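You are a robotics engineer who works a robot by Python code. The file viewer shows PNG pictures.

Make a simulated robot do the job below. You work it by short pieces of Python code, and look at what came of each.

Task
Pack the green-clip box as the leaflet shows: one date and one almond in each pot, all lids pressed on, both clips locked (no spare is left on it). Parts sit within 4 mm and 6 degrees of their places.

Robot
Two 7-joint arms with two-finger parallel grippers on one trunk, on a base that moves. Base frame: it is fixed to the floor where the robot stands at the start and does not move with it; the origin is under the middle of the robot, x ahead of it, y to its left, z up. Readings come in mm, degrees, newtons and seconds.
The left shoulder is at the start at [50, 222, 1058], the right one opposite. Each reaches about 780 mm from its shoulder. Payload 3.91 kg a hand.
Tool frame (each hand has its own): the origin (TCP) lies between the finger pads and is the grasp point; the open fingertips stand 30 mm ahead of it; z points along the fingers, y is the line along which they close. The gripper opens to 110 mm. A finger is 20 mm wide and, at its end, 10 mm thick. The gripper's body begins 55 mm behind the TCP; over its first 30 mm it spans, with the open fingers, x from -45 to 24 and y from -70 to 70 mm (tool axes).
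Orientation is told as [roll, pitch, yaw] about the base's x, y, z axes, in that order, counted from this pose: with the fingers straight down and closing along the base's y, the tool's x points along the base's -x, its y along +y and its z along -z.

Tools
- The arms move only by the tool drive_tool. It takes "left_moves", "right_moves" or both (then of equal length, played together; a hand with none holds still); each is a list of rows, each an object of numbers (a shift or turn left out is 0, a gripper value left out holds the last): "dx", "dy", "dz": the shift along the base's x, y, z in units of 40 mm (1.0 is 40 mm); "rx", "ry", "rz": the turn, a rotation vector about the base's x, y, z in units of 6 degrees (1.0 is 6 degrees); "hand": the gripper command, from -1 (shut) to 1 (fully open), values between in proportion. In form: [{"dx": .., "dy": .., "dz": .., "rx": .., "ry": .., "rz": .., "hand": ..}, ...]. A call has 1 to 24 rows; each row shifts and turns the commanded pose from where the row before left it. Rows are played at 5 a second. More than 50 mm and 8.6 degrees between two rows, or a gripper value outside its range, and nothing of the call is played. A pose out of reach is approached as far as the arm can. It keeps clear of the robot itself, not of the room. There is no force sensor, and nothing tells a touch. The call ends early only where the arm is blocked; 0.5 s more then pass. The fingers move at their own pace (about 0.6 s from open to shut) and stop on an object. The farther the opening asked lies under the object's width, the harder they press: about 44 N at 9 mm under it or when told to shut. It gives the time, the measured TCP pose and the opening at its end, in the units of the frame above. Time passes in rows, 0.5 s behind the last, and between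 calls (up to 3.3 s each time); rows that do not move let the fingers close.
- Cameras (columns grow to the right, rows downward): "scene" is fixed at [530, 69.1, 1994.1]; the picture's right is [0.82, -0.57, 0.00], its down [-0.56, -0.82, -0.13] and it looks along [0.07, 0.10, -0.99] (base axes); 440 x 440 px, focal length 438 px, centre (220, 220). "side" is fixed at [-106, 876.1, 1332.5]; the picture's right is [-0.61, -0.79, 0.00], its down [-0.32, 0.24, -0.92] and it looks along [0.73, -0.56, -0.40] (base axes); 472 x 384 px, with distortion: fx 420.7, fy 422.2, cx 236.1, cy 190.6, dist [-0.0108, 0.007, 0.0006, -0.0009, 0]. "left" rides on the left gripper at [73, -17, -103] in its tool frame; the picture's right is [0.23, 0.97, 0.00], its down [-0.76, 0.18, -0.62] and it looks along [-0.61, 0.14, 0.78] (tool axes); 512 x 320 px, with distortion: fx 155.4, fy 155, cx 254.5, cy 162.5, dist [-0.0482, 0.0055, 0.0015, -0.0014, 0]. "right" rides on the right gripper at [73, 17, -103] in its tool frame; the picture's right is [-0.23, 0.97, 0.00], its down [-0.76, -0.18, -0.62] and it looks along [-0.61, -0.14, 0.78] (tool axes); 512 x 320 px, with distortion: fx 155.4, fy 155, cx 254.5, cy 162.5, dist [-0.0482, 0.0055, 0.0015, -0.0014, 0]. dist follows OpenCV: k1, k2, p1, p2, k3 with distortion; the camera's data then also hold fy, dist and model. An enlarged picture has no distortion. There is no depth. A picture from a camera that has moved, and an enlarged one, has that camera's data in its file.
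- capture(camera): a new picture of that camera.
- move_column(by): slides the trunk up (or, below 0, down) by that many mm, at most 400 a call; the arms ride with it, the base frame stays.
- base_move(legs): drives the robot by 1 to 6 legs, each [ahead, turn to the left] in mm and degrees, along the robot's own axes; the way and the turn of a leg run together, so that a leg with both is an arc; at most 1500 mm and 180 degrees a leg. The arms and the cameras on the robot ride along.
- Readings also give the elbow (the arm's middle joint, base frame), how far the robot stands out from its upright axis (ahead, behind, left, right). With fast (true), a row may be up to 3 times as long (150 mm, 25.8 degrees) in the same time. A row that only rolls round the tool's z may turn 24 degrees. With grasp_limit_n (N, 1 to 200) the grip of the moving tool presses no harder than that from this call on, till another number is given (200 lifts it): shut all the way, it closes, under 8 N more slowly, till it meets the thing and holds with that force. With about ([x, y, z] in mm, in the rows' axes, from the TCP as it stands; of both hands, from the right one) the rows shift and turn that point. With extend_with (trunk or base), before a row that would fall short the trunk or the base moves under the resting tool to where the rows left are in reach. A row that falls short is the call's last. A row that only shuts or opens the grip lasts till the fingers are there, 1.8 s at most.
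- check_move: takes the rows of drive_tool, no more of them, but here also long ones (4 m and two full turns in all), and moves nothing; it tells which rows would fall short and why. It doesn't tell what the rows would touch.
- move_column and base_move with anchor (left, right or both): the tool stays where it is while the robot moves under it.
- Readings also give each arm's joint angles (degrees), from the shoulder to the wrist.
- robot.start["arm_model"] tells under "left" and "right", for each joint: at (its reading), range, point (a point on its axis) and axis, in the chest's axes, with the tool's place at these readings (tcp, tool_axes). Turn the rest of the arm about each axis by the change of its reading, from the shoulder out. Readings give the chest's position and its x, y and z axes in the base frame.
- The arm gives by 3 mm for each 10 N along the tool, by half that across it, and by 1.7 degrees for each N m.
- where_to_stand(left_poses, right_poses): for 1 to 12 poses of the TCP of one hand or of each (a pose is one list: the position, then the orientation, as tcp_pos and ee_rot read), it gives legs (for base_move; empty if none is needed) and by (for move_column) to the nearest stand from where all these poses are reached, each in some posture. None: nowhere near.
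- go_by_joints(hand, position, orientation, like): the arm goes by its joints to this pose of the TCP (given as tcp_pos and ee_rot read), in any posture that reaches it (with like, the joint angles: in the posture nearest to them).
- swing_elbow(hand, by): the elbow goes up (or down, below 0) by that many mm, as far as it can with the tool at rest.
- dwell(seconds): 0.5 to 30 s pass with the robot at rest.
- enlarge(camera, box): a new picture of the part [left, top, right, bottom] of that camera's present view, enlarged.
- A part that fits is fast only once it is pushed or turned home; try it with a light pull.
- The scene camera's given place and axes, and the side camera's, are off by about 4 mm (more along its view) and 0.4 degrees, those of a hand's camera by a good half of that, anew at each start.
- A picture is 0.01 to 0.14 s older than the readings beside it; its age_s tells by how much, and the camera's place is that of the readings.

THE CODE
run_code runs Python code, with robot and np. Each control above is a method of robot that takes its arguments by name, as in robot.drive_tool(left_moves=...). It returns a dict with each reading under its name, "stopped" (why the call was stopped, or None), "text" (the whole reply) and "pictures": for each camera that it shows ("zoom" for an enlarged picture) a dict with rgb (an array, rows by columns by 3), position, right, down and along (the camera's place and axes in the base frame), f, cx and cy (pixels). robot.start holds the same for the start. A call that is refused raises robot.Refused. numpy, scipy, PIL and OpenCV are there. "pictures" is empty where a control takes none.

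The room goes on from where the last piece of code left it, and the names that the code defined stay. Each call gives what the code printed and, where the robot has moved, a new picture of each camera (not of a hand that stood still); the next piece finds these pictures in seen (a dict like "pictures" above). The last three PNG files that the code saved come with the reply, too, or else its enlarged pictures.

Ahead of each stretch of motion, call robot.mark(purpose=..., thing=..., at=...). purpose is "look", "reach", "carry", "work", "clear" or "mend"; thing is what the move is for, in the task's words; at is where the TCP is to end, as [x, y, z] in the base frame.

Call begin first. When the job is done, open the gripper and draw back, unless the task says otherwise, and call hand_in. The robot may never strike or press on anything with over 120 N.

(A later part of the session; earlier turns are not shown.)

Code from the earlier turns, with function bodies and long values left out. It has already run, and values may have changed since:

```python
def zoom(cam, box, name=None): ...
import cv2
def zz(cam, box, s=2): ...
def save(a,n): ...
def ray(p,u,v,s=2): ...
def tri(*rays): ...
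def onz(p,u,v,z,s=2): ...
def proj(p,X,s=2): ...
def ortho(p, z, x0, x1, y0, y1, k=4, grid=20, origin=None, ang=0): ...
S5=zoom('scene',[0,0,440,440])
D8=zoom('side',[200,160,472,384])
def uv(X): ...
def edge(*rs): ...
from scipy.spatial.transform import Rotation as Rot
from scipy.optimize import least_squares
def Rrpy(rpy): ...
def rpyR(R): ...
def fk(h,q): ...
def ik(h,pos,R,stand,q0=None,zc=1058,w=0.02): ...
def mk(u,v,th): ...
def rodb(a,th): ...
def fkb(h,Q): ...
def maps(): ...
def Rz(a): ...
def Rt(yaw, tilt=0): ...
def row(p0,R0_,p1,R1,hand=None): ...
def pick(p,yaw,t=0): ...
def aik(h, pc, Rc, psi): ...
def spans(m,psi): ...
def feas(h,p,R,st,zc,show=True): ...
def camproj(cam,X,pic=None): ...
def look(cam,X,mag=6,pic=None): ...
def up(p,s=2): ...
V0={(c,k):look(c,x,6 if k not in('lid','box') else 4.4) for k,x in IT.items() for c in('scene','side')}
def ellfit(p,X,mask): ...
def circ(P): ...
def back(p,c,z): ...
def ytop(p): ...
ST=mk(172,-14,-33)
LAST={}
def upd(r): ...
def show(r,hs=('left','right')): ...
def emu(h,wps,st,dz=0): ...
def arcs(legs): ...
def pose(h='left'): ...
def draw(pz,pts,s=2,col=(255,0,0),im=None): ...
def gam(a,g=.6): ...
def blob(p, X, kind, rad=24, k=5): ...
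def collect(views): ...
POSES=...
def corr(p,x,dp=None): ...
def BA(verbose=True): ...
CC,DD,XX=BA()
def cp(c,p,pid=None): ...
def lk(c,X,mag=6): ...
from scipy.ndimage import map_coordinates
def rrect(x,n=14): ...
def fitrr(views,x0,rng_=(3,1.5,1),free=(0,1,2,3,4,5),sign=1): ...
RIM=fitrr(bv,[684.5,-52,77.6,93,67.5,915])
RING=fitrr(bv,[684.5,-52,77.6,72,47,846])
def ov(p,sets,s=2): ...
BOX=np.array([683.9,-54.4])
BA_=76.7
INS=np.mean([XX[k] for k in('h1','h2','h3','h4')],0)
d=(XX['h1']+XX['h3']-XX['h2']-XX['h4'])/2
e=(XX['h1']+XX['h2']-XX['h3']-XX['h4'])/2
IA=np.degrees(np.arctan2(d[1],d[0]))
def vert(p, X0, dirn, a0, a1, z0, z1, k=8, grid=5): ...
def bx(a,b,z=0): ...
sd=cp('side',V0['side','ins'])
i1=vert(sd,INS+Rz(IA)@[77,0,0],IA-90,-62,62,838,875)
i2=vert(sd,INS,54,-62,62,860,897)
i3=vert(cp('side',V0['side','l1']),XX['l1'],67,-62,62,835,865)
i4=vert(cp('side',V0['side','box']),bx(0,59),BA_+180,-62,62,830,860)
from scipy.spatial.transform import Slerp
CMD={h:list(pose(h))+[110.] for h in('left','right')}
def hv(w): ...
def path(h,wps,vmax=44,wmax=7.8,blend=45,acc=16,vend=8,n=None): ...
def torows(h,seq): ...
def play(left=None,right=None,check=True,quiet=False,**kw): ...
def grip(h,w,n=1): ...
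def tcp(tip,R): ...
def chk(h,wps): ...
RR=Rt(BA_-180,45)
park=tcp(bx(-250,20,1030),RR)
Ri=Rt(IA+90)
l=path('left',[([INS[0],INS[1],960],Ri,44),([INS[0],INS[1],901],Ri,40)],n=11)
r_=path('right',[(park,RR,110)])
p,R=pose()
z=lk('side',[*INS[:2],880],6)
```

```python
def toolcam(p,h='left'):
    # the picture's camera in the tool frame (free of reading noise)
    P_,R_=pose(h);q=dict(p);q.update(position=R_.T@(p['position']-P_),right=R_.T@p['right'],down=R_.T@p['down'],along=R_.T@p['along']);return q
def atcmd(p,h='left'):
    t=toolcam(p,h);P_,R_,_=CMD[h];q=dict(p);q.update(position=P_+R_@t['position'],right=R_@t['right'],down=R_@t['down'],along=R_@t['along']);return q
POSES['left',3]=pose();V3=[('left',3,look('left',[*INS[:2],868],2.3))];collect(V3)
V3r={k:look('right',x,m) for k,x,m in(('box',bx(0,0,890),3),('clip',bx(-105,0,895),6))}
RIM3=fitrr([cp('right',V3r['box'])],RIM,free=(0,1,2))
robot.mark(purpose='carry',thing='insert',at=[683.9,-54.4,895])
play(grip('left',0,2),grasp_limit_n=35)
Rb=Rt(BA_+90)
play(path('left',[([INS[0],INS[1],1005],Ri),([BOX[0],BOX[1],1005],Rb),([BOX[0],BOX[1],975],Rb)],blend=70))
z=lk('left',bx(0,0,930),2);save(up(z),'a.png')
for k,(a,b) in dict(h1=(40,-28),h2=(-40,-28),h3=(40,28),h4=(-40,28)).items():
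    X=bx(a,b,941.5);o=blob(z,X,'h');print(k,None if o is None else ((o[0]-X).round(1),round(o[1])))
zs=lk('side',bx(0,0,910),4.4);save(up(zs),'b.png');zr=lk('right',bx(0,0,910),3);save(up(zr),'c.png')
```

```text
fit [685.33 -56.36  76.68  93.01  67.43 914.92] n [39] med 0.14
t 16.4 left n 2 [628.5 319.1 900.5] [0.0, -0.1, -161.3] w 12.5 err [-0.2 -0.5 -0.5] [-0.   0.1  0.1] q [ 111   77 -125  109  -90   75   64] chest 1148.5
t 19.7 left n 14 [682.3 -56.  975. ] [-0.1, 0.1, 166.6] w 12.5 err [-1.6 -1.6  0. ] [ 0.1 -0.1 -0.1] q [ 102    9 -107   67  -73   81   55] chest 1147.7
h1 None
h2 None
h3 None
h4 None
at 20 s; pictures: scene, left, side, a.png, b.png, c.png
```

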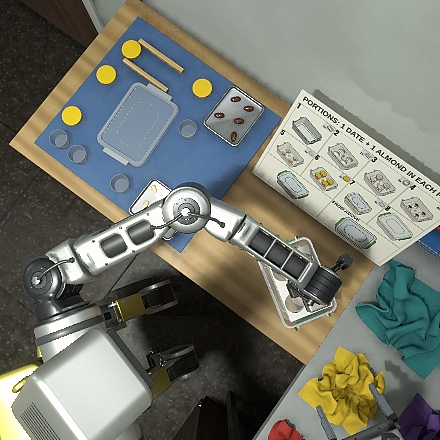

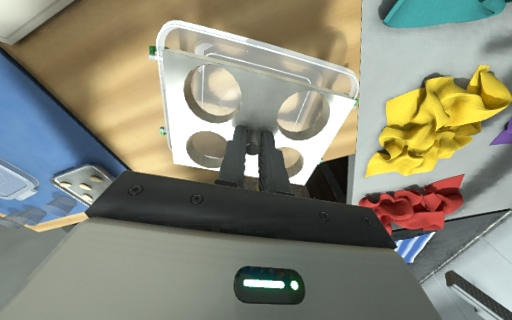

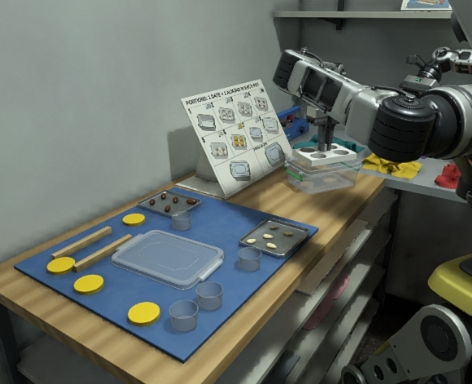

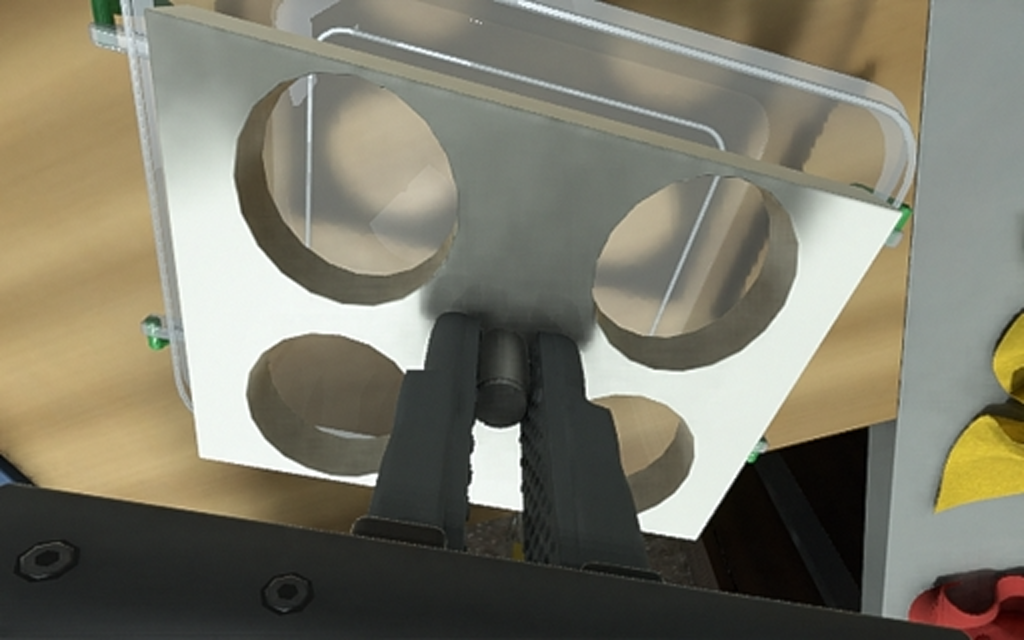

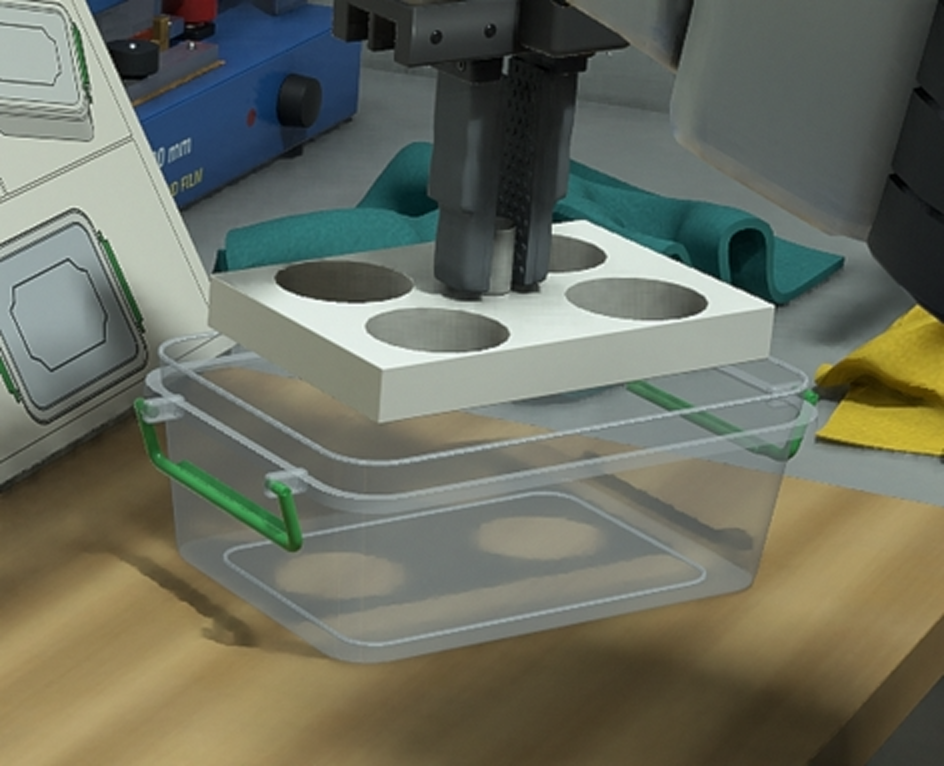

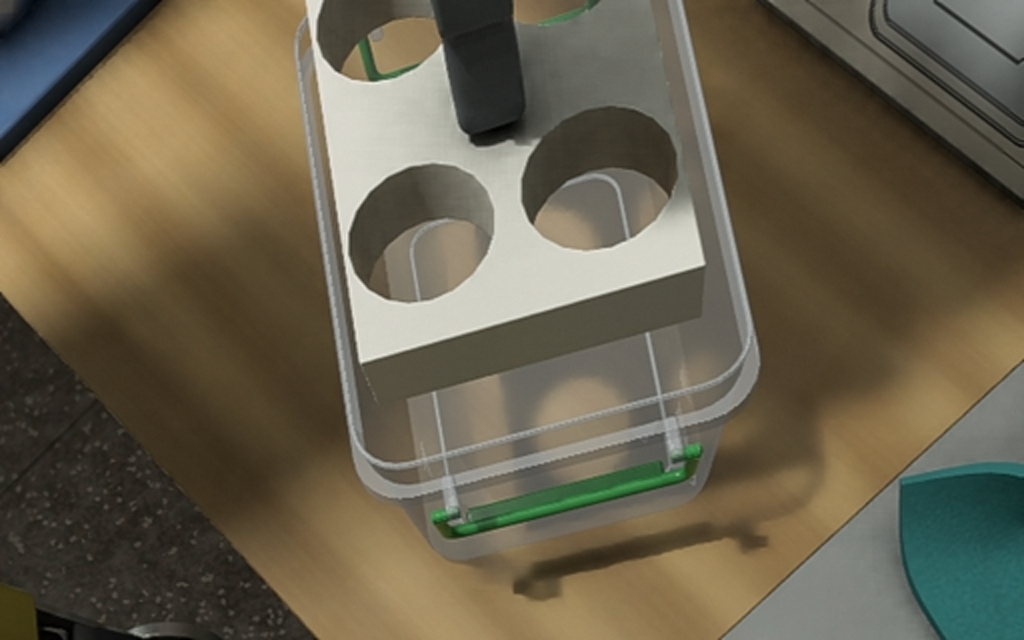

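```python
def tob(X): X=np.asarray(X,float); return np.r_[Rz(-BA_)[:2,:2]@(X[:2]-BOX),X[2]].round(1)
zl=atcmd(z);zr2=atcmd(zr,'right')
print('box by left reading');a=fitrr([z],RING,free=(0,1,2));print('box by left cmd');a=fitrr([zl],RING,free=(0,1,2));a=fitrr([zl],RIM,free=(0,1,2))
print('box by right cmd');a=fitrr([zr2],RIM,free=(0,1,2));a=fitrr([zs],RIM,free=(0,1,2))
for s_,l_,r_ in [((383,370),(199,457),None),((210,277),(147,13),None),((774,308),(696,540),(362,362)),((607,220),(899,209),(705,266))]:
    rs=[ray(zs,*s_),ray(zl,*l_)]+([ray(zr2,*r_)] if r_ else []);X,e=tri(*rs);print(tob(X),e,tob(onz(zl,*l_,941.3)),tob(onz(zs,*s_,941.3)))
print(LAST['right_tcp_pos'],CMD['right'][0])
```

```text
box by left reading
fit [685.43 -54.01  76.76  73.81  47.05 840.83] n [42] med 0.1
box by left cmd
fit [686.75 -52.63  76.85  73.81  47.05 840.83] n [42] med 0.09
fit [680.98 -49.86  77.08  93.01  67.43 914.92] n [15] med 0.08
box by right cmd
fit [683.96 -56.56  76.48  93.01  67.43 914.92] n [28] med 0.06
fit [684.17 -53.41  76.76  93.01  67.43 914.92] n [28] med 0.09
[ 79.1  53.9 941.9] [1.8, 1.8] [ 80.8  53.4 941.3] [ 76.4  53.1 941.3]
[ 78.4 -52.9 942.3] [1.5, 1.5] [ 80.2 -53.5 941.3] [ 76.3 -53.6 941.3]
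[-77.4  54.7 940.5] [0.7, 0.7, 0.1] [-76.   53.3 941.3] [-77.2  55.5 941.3]
[-80.8 -50.7 940.6] [5.9, 5.5, 1.6] [-74.9 -54.3 941.3] [-87.8 -50.5 941.3]
[603.5, -316.3, 1052.0] [ 602.04389637 -313.73796486 1051.21320344]
at 20 s; pictures: none, as the robot has not moved
```

```python
robot.mark(purpose='carry',thing='insert',at=[685.5,-54.7,894])
play(path('left',[([685.5,-54.7,950],Rb),([685.5,-54.7,894.0],Rb)],vmax=25,vend=4))
z=lk('left',bx(0,0,870),2);zl=atcmd(z);save(up(z),'a.png')
zs=lk('side',bx(0,0,870),4.4);save(ov(zs,[[bx(a,b,zz_) for a in(-77,77) for b in(-52.5,52.5) for zz_ in(842,860.3)]]),'b.png')
save(ortho(zl,860.3,-100,100,-70,70,k=4.5,grid=10,origin=BOX,ang=BA_),'c.png')
a=fitrr([zs],RIM,free=(0,1,2));a=fitrr([zl],RIM,free=(0,1,2))
```

```text
t 21.2 left n 5 [684.9 -55.1 895.6] [0.0, 0.0, 166.6] w 12.5 err [-0.6 -0.4  1.6] [ 0.   0.  -0.1] q [  94    8 -112   64  -77   73   55] chest 1150.6
fit [684.14 -53.89  76.86  93.01  67.43 914.92] n [44] med 0.17
fit [686.55 -55.25  76.3   93.01  67.43 914.92] n [9] med 0.1
at 21 s; pictures: scene, left, side, a.png, b.png, c.png
```

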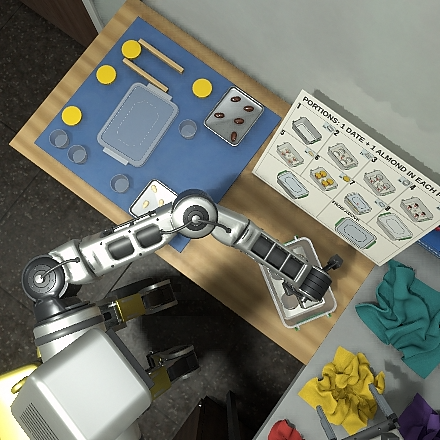

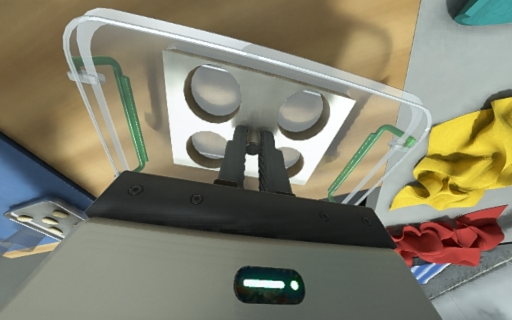

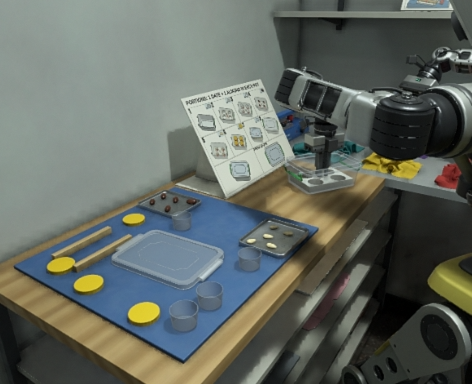

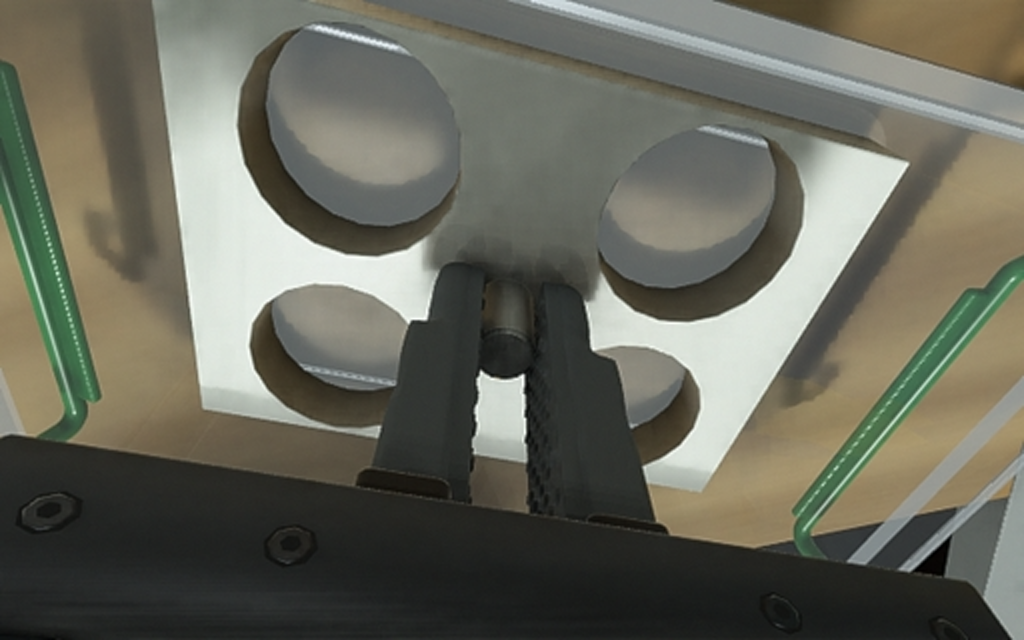

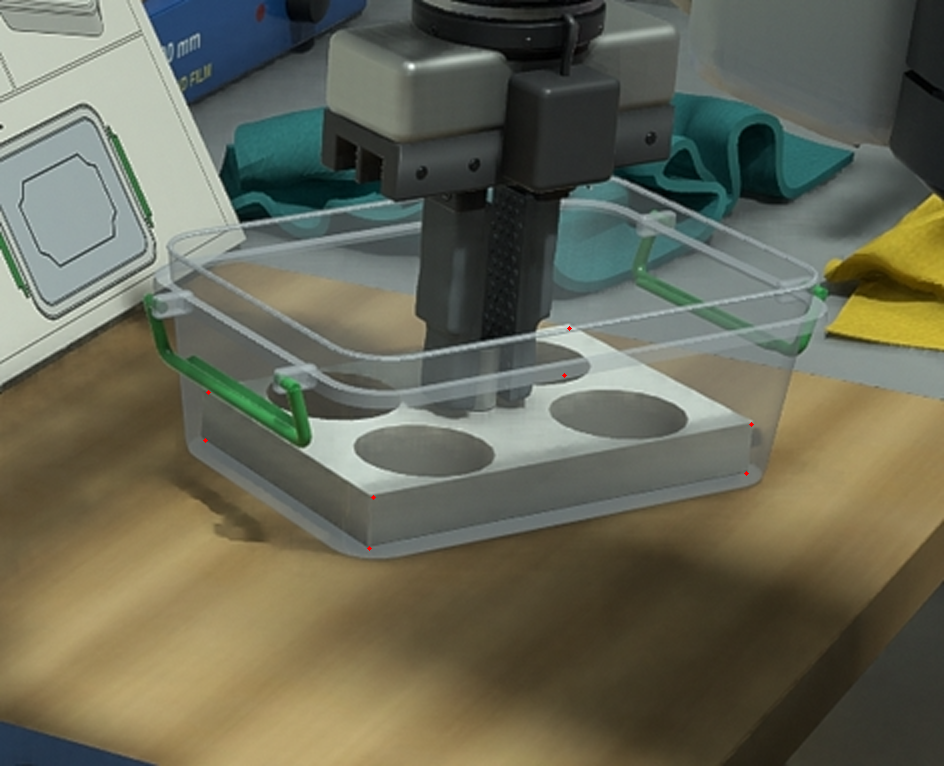

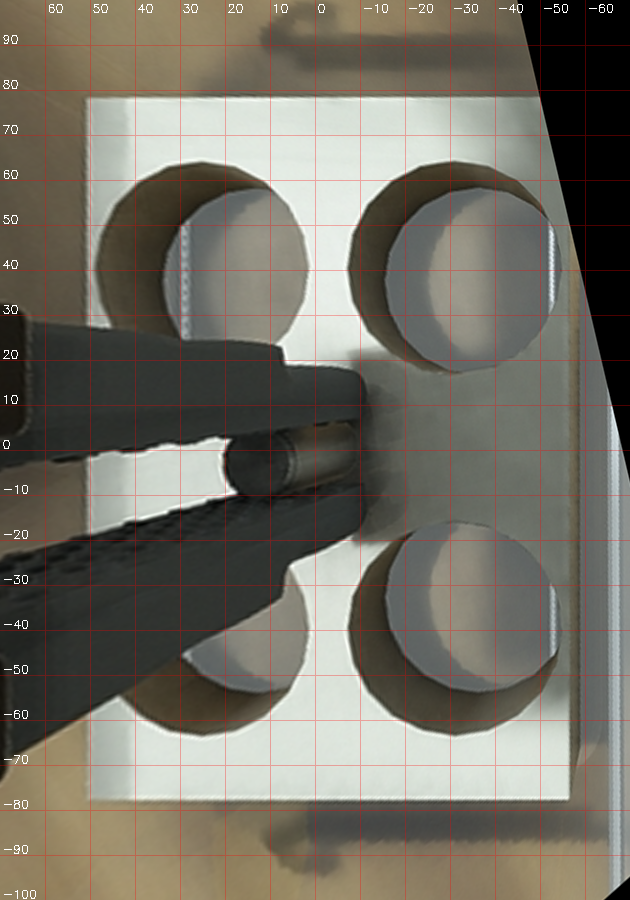

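```python
def fitcirc(views,X0,r,kind='ridge',rng_=(5,2,1),freez=False,freer=False,thr=5,ch=None,skip=None,quiet=False):
    x=np.r_[np.array(X0,float),r];th=np.radians(np.arange(0,360,5.));U=np.c_[np.cos(th),np.sin(th),0*th]
    fr=[0,1]+([2] if freez else [])+([3] if freer else [])
    for rg_ in rng_:
        obs=[]
        for vi,p in enumerate(views):
            a=p['rgb'].astype('f4');g=cv2.GaussianBlur(a.mean(2) if ch is None else a@np.array(ch,'f4'),(0,0),.7);H,W=g.shape
            d=np.arange(-rg_-1.4,rg_+1.41,.1)
            for i in range(len(th)):
                if skip and skip(np.degrees(th[i])):continue
                Tn=np.cross([0,0,1],U[i]);P=x[:3]+(x[3]+d)[:,None]*U[i]
                q=proj(p,P,1)
                if q.min()<2 or q[:,0].max()>W-2 or q[:,1].max()>H-2:continue
                pr=np.mean([map_coordinates(g,(proj(p,P+Tn*o,1)-.5).T[::-1],order=1) for o in(-.8,0,.8)],0)
                sc={'ridge':pr[14:-14]-np.maximum(pr[:-28],pr[28:]),'up':pr[19:-9]-pr[9:-19],'down':pr[9:-19]-pr[19:-9]}[kind]
                j=np.argmax(sc)
                if sc[j]>thr and 0<j<len(sc)-1:
                    w=np.where(sc>.7*sc[j])[0];w=w[abs(w-j)<12];obs.append((vi,proj(p,x[:3]+(x[3]+d[14+w].mean())*U[i],1)))
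        if len(obs)<8: print('circle: too few');return None
        def f(y):
            xx=x.copy();xx[fr]=y;return np.array([np.linalg.norm(onz(views[vi],*q,xx[2],1)[:2]-xx[:2])-xx[3] for vi,q in obs])
        best=None
        for o in ([(0,0)] if rg_<3 else [(0,0),(3,0),(-3,0),(0,3),(0,-3)]):
            y0=x[fr].copy();y0[:2]+=o;s=least_squares(f,y0,loss='cauchy',f_scale=.25)
            if best is None or s.cost<best.cost:best=s
        s=best;x[fr]=s.x
    if not quiet:print('circ',x.round(1),'n',len(obs),'good',int((abs(s.fun)<.4).sum()))
    return x
def ring(x,n=36): th=np.linspace(0,2*np.pi,n,endpoint=False);return x[:3]+x[3]*np.c_[np.cos(th),np.sin(th),0*th]
POT={}
for k,x in dict(potA=[457,411.7],potB=[408,541.8],potC=[391,605],potD=[686,434]).items():
    POT[k]=fitcirc([cp('scene',V0['scene',k]),cp('side',V0['side',k])],x+[880],23.2,freez=True,freer=True)
robot.mark(purpose='clear',thing='insert',at=[685.5,-54.7,960])
play(grip('left',34,1),quiet=True)
X=POT['potA'];Rp=Rt(166.7)
robot.mark(purpose='reach',thing='pot',at=[float(X[0]),float(X[1]),901])
play(path('left',[([685.5,-54.7,985],Rb,34),([640,200,985],Rp,64),([560,370,975]),] [:2]+[([560,370,975],Rp,64),([X[0],X[1],960],Rp,64),([X[0],X[1],901],Rp,64)],blend=60))
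z=atcmd(lk('left',X[:3],4));c=fitcirc([z],X[:3],23.2);save(ov(z,[ring(c)]),'a.png')
zs=lk('side',X[:3],6);save(up(zs),'b.png')
zc=lk('scene',bx(0,0,860),4.4);save(ortho(zc,861,-110,110,-80,80,k=4,grid=10,origin=BOX,ang=BA_),'c.png')
```

```text
circ [457.  412.  880.4  23. ] n 144 good 144
circ [408.1 542.3 880.5  23.1] n 139 good 138
circ [390.7 605.4 880.5  23.1] n 143 good 143
circ [686.2 434.1 880.7  23. ] n 125 good 124
t 25.8 left n 18 [458.  411.9 908.9] [-1.7, 0.3, 166.6] w 63.9 err [ 1.  -0.1  7.9] [ 1.6 -0.7 -0.1] q [ 107  124 -112  137 -104   92   15] chest 1147.0
circ [461.4 422.7 880.4  23.2] n 32 good 24
at 26 s; pictures: scene, left, side, a.png, b.png, c.png
```

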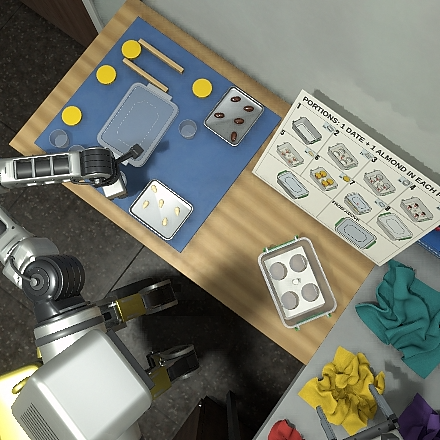

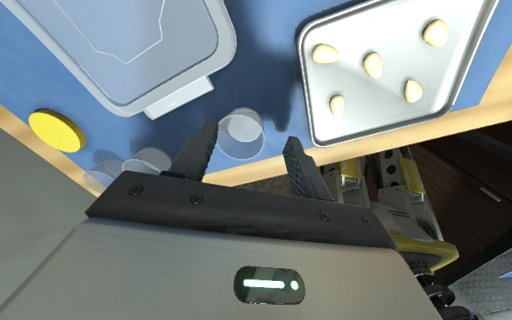

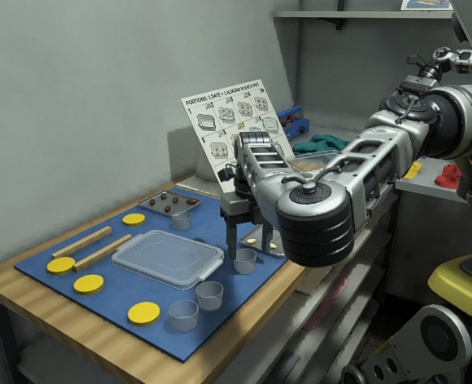

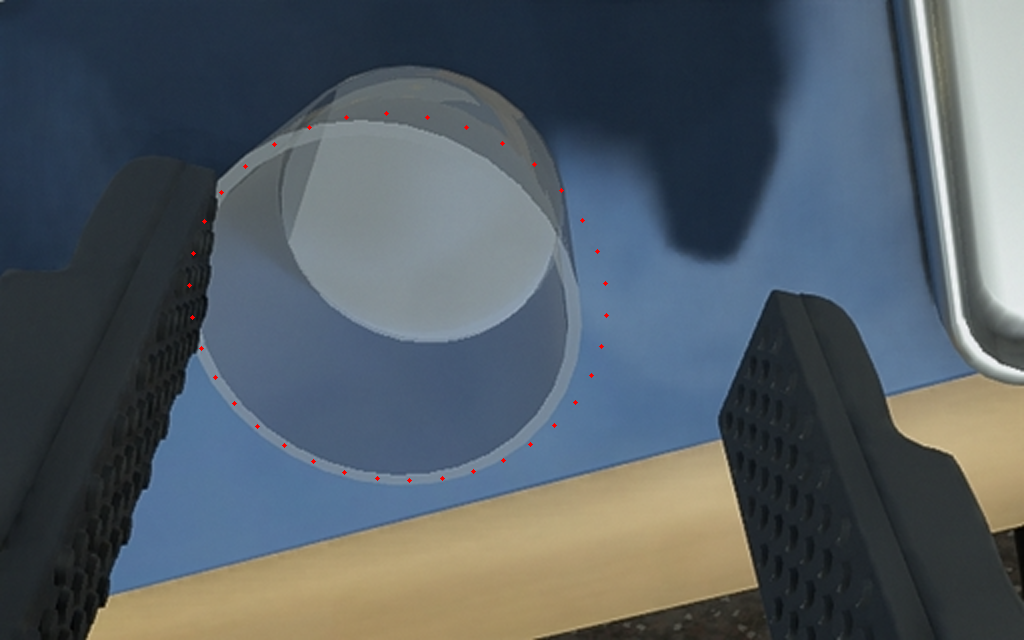

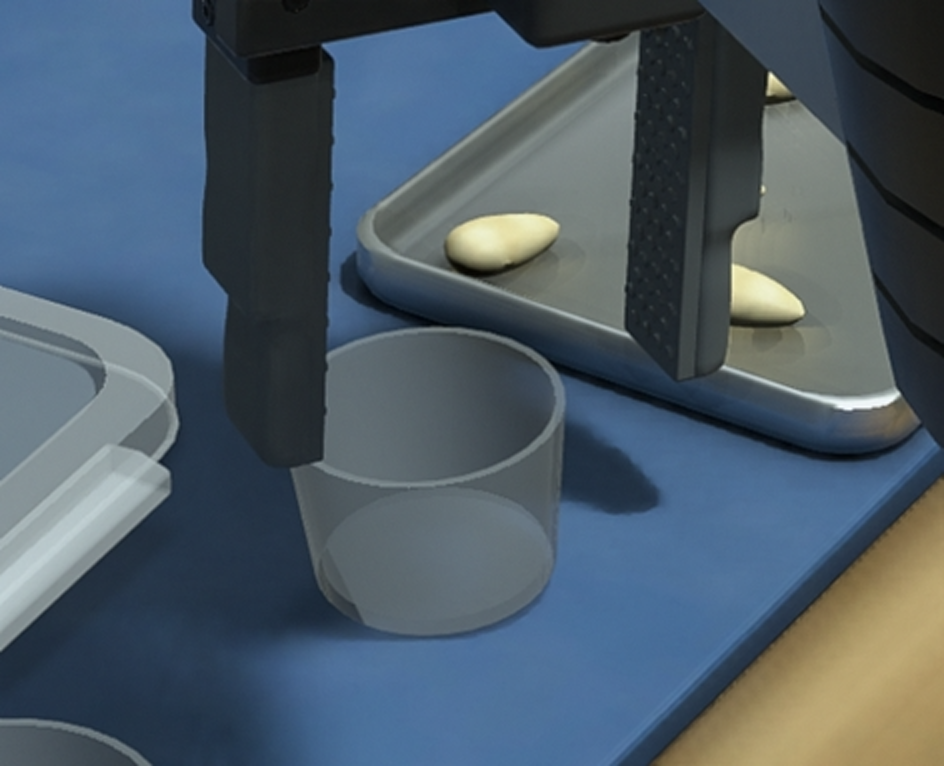

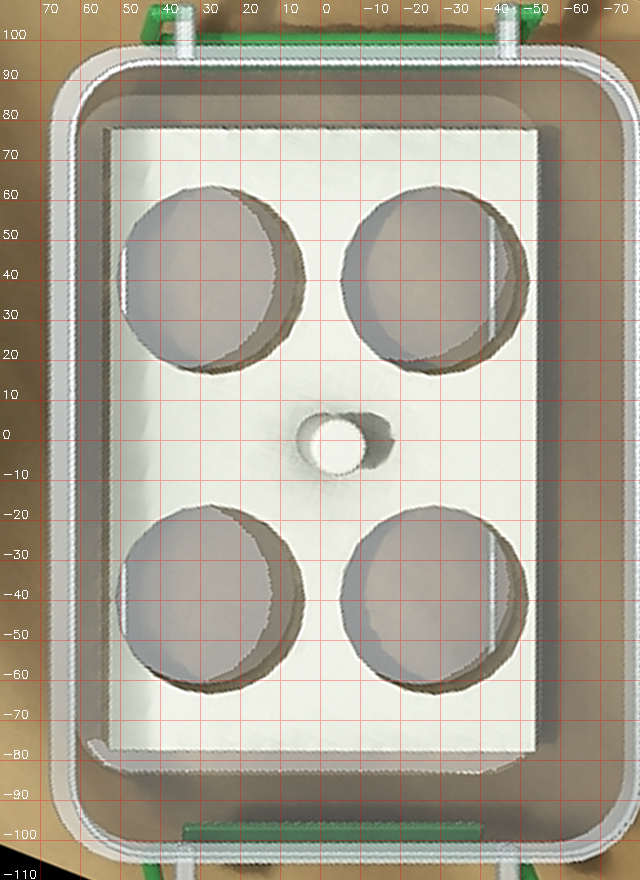

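```python
c=fitcirc([zs],[459,420,880.4],23.1,rng_=(8,2,1));p,R=pose()
tips=[p+R@[sx,sy,30] for sx in(-10,10) for sy in(-32.7,32.7)]
save(draw(zs,tips,im=ov(zs,[ring(c),ring(POT['potA'])])),'a.png')
z=lk('left',X[:3],4);c2=fitcirc([z],c[:3],23.1)
print(proj(zs,tips).round())
print(LAST)
print(fk('left',LAST['left_joint angles'])[0]@np.array(LAST['chest axes']).T+LAST['chest position'])
zz_=lk('scene',X[:3],5);save(draw(zz_,tips,im=ov(zz_,[ring(c)])),'b.png')
```

```text
circ [459.7 423.3 880.4  23.1] n 32 good 25
circ [456.7 425.8 880.4  23.1] n 42 good 36
[[325. 459.]
 [678. 381.]
 [277. 399.]
 [624. 324.]]
{'stopped': None, 't': 25.8, 'left_tcp_pos': [458.0, 411.9, 908.9], 'left_ee_rot': [-1.7, 0.3, 166.6], 'left_grip_width': 63.9, 'left_joint angles': [107.1, 124.3, -112.5, 137.1, -104.2, 91.5, 15.3], 'left_elbow': [195.4, 527.8, 1095.8], 'right_tcp_pos': [603.0, -314.8, 1051.0], 'right_ee_rot': [0.0, 45.1, -103.0], 'right_grip_width': 109.9, 'right_joint angles': [102.0, 54.4, -101.6, 75.0, -39.4, 76.9, -76.4], 'right_elbow': [284.2, -454.5, 1181.4], 'trunk travel left (down, up)': [-390.0, 92.0], 'robot x, y, heading': [165.0, 41.6, -14.3], 'stands out': [581.0, 293.0, 541.0, 517.0], 'chest position': [166.6, 41.6, 1147.0], 'chest axes': [[0.9696, -0.2446, 0.0006], [0.2446, 0.9696, 0.0013], [-0.0009, -0.0011, 1.0]], "left joints allow a turn about the tool's z of": [190.0, -160.0], "right joints allow a turn about the tool's z of": [260.0, -100.0]}
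[246.86809923 505.7139778  907.18032727]
at 26 s; pictures: a.png, b.png
```

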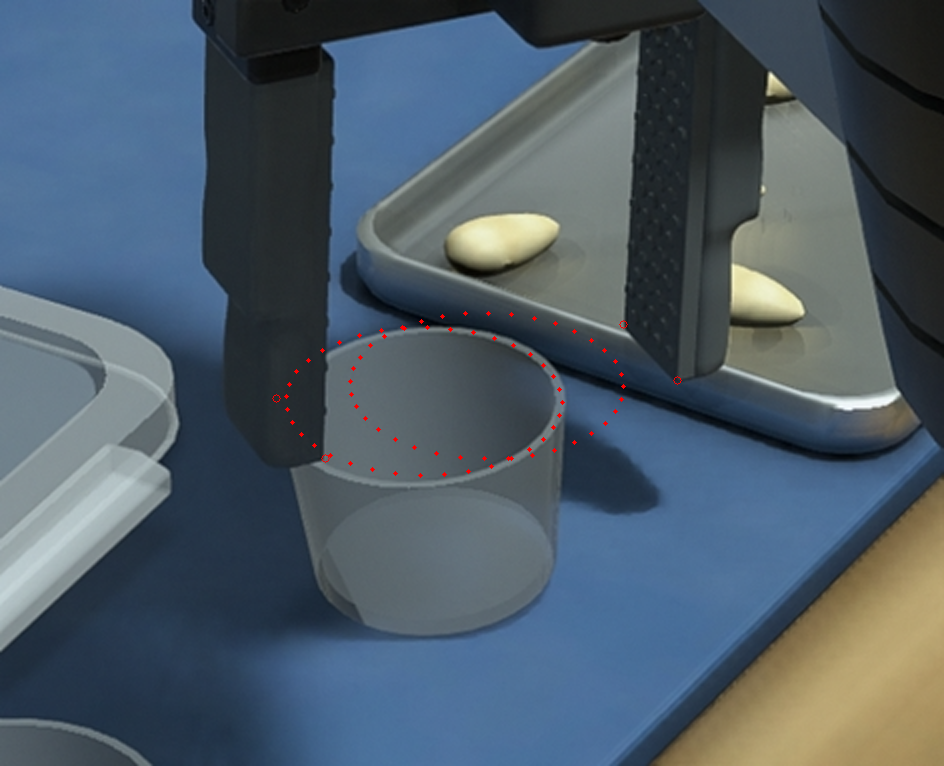

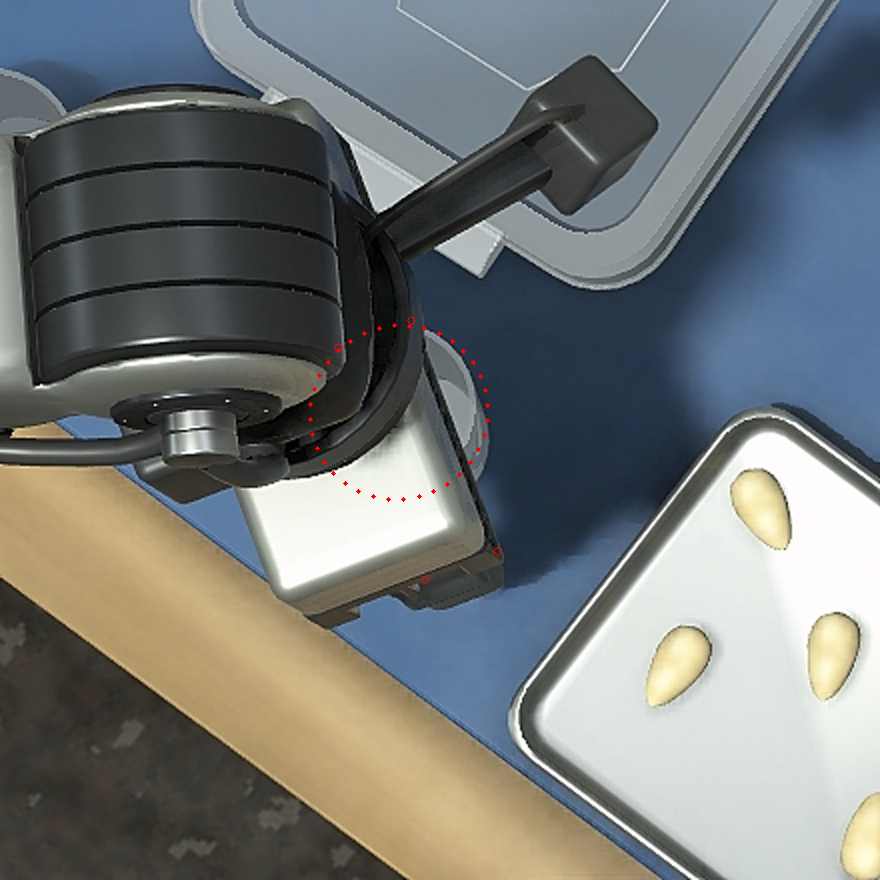

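```python
robot.mark(purpose='mend',thing='pot',at=[457.5,424.5,925])
play(path('left',[([457,412,925],Rp,64),([457.5,424.5,927],Rp,72)],vmax=15,blend=8))
z=atcmd(lk('left',[457.5,424.5,880],4));c=fitcirc([z],[457.5,424.5,880.4],23.1);save(ov(z,[ring(c)]),'a.png')
zs=lk('side',c[:3],6);c2=fitcirc([zs],c[:3],23.1);p,R=pose();save(draw(zs,[p+R@[sx,sy,30] for sx in(-10,10) for sy in(-36.7,36.7)],im=ov(zs,[ring(c2)])),'b.png')
```

```text
t 26.8 left n 3 [457.5 424.  926.9] [0.0, -0.2, 166.6] w 71.7 err [ 0.  -0.5 -0.1] [ 0.   0.2 -0.1] q [ 109  125 -108  135 -100   96   12] chest 1147.8
circle: too few
Traceback (most recent call last):
  File "code36", line 3, in <module>
    z=atcmd(lk('left',[457.5,424.5,880],4));c=fitcirc([z],[457.5,424.5,880.4],23.1);save(ov(z,[ring(c)]),'a.png')
                                                                                               ~~~~^^^
  File "code34", line 29, in ring
    def ring(x,n=36): th=np.linspace(0,2*np.pi,n,endpoint=False);return x[:3]+x[3]*np.c_[np.cos(th),np.sin(th),0*th]
                                                                        ~^^^^
TypeError: 'NoneType' object is not subscriptable
at 27 s; pictures: scene, left, side, 193_zoom.png
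```

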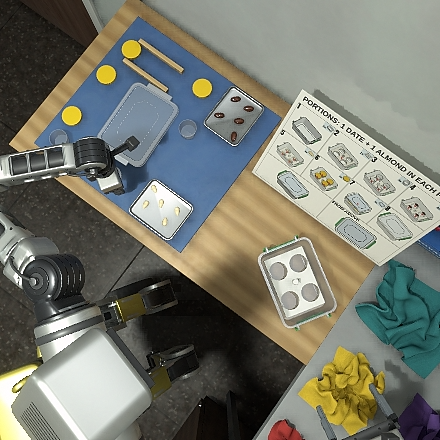

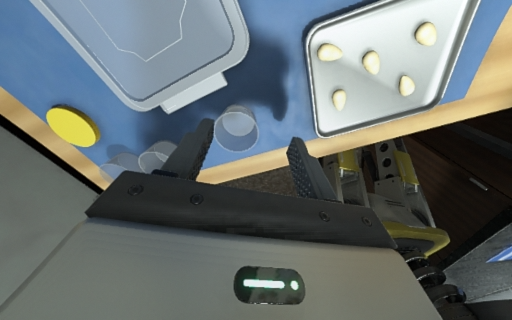

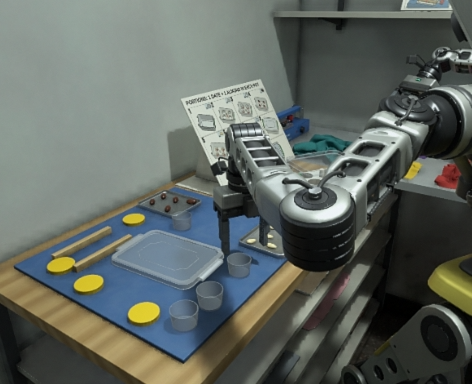

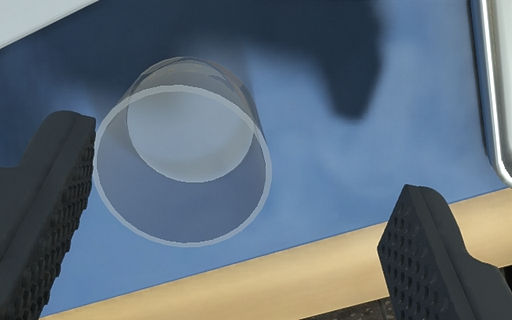

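```python
zs=lk('side',[459,440,880],6);p,R=pose();tips=[p+R@[sx,sy,30] for sx in(-10,10) for sy in(-36.7,36.7)]
print(tri(ray(z,183,166,1),ray(zs,*proj(zs,[459,440,880],1),1)),onz(z,183,164,880.4,1))
save(draw(zs,tips),'b.png');save(up(z),'a.png')
```

```text
(array([456.8, 441.8, 881.8]), [0.1, 0.1]) [456.7008208  442.06733396 880.4       ]
at 27 s; pictures: b.png, a.png
```

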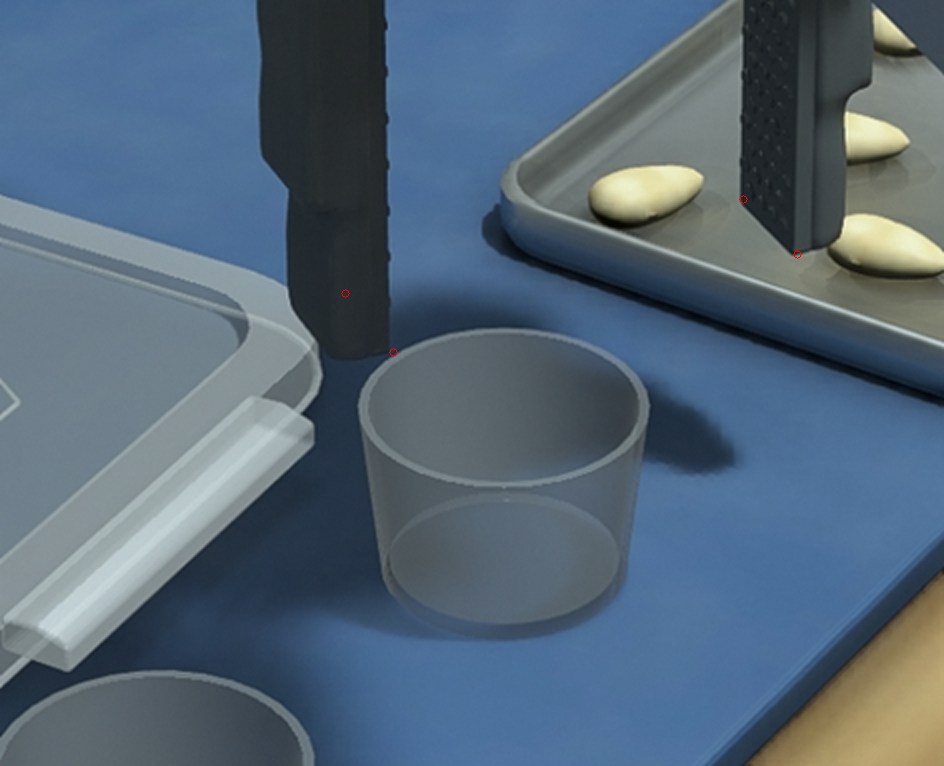

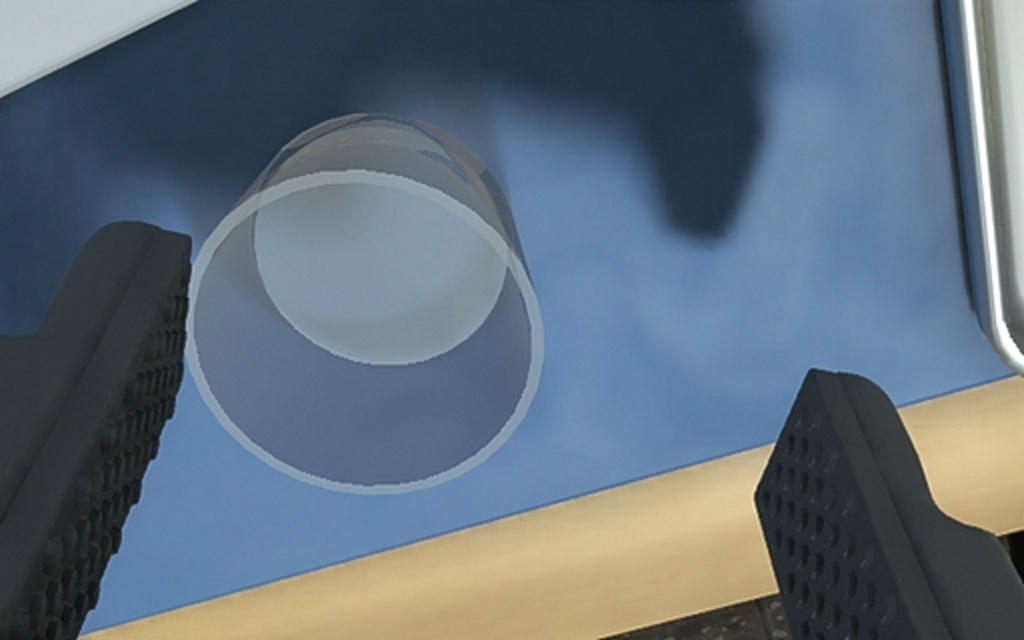

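```python
c=fitcirc([z],[456.8,442,880.4],23.1);c2=fitcirc([zs],c[:3],23.1);fitcirc([z,zs],c[:3],23.1,freez=True)
_path=path
def path(h,wps,**kw):
    # the opening changes in one step, as soon as the leg that leads to the waypoint that names it begins
    idx=[(w[0],w[1] if len(w)>1 else None,float(i+1)) for i,w in enumerate(wps)]
    w0=CMD[h][2];CMD[h][2]=0.;s=_path(h,idx,**kw);CMD[h][2]=w0
    W=[w0]
    for w in wps: W.append(w[2] if len(w)>2 and w[2] is not None else W[-1])
    return [(p,R,W[int(np.clip(np.ceil(t-1e-6),0,len(wps)))]) for p,R,t in s]
robot.mark(purpose='mend',thing='pot',at=[float(c[0]),float(c[1]),901])
play(path('left',[([c[0],c[1],927],Rp),([c[0],c[1],901],Rp)],vmax=12,blend=5))
z=atcmd(lk('left',c[:3],4));c=fitcirc([z],c[:3],23.1);save(ov(z,[ring(c)]),'a.png')
```

```text
circ [453.7 442.5 880.4  23.1] n 72 good 71
circ [453.1 441.7 880.4  23.1] n 72 good 72
circ [453.6 442.3 880.3  23.1] n 143 good 92
t 28.0 left n 4 [454.3 442.  900.8] [0.0, -0.2, 166.6] w 71.7 err [ 0.6 -0.5 -0.2] [ 0.   0.2 -0.1] q [ 106  128 -112  132 -103   90    7] chest 1147.8
circ [454.6 443.4 880.4  23.1] n 72 good 62
at 28 s; pictures: scene, left, side, a.png
```

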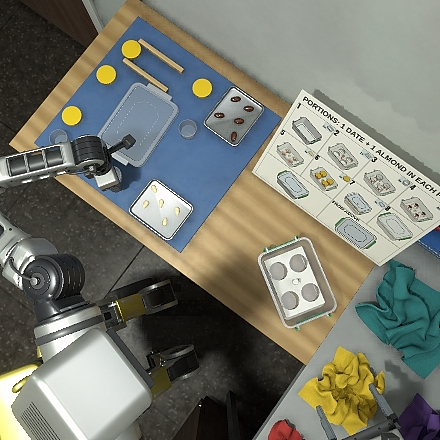

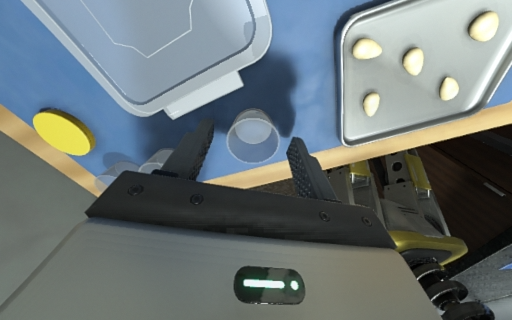

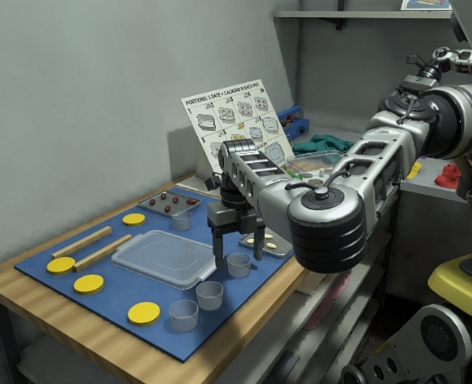

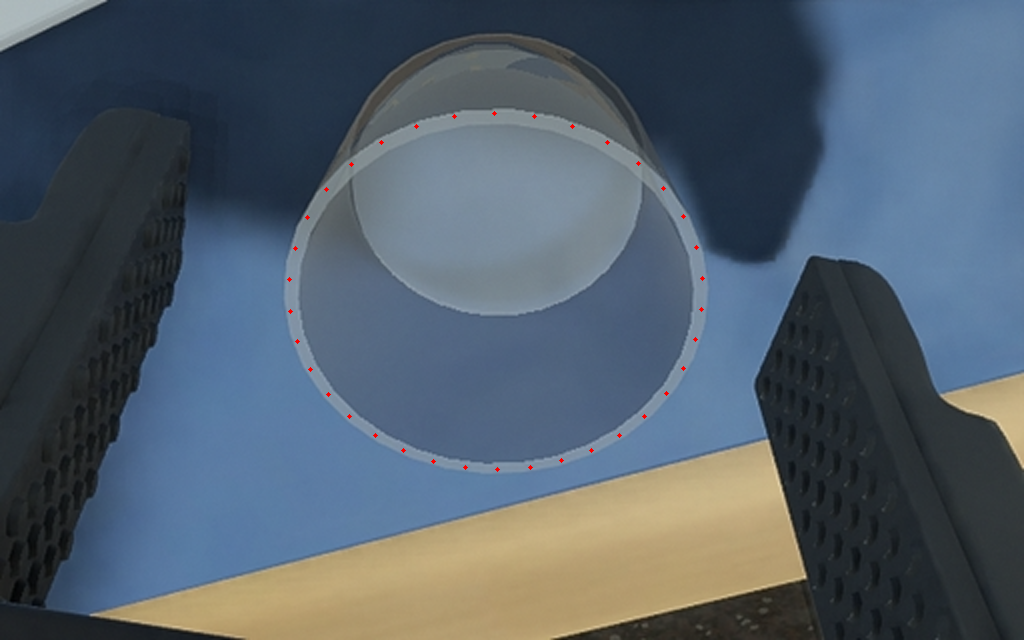

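```python
HOLES={'FR':(-40,-28.7),'FL':(40,-28.7),'NR':(-40,27.3),'NL':(40,27.3)}
OFF=np.array([1.5,0.5,0])
def inhand(z0,r=23.1,**kw):
    # round thing held at tool height z0: its centre in the tool frame
    p,R,_=CMD['left'];X=p+R@[0,0,z0];z=atcmd(lk('left',X,4));c=fitcirc([z],X,r,**kw);return z,c
def holes_off(z,keys=('FR','FL','NR','NL')):
    o=[]
    for k in keys:
        X=bx(*HOLES[k],861);c=fitcirc([z],X+OFF,23.3,kind='up',thr=12,quiet=True,rng_=(4,2,1))
        if c is not None:o.append((c[:3]-X)[:2]);print(k,o[-1].round(1))
    return np.median(o,0)
def topot(k,frm):
    H=bx(*HOLES[k])+OFF
    robot.mark(purpose='carry',thing='pot',at=[float(H[0]),float(H[1]),895])
    play(path('left',frm+[([660,170,1000],Rp),([H[0],H[1],1003],Rp),([H[0],H[1],978],Rp)],blend=60))
    z,c=inhand(20.6,freez=True);zw=atcmd(lk('left',bx(0,0,861),2.5));o=holes_off(zw)
    print('pot-tcp',(c[:3]-CMD['left'][0]).round(1),'hole off',o.round(1))
    save(ov(zw,[ring(c)]+[ring(np.r_[bx(*h,861)+[*o,0],23.3]) for h in HOLES.values()]),'a.png')
    return bx(*HOLES[k])[:2]+o-(c[:2]-CMD['left'][0][:2])
robot.mark(purpose='reach',thing='pot',at=[float(x) for x in CMD['left'][0]])
play(grip('left',0,2),grasp_limit_n=15)
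p=CMD['left'][0]
tg=topot('FR',[([p[0],p[1],955],Rp),([590,370,985],Rp)]);print(tg)
zs=lk('side',CMD['left'][0]-[0,0,60],6);save(up(zs),'b.png')
```

```text
t 30.5 left n 2 [454.1 442.  900.9] [0.0, -0.2, 166.6] w 45.5 err [ 0.4 -0.5 -0.1] [ 0.   0.2 -0.1] q [ 107  128 -112  132 -103   91    7] chest 1147.6
t 34.7 left n 19 [ 703.4 -101.2  978.4] [-0.1, -0.1, 166.5] w 45.5 err [-0.7 -1.8  0.4] [ 0.1  0.1 -0.2] q [ 96  -2 -98  45 -80  88  48] chest 1148.8
circ [703.4 -98.5 957.6  23.1] n 44 good 36
FR [1.  1.1]
FL [1.  0.8]
NR [1.2 0.8]
NL [1.3 0.7]
pot-tcp [ -0.7   1.  -20.4] hole off [1.1 0.8]
[ 704.43519211 -100.05672575]
at 35 s; pictures: scene, left, side, a.png, b.png
```

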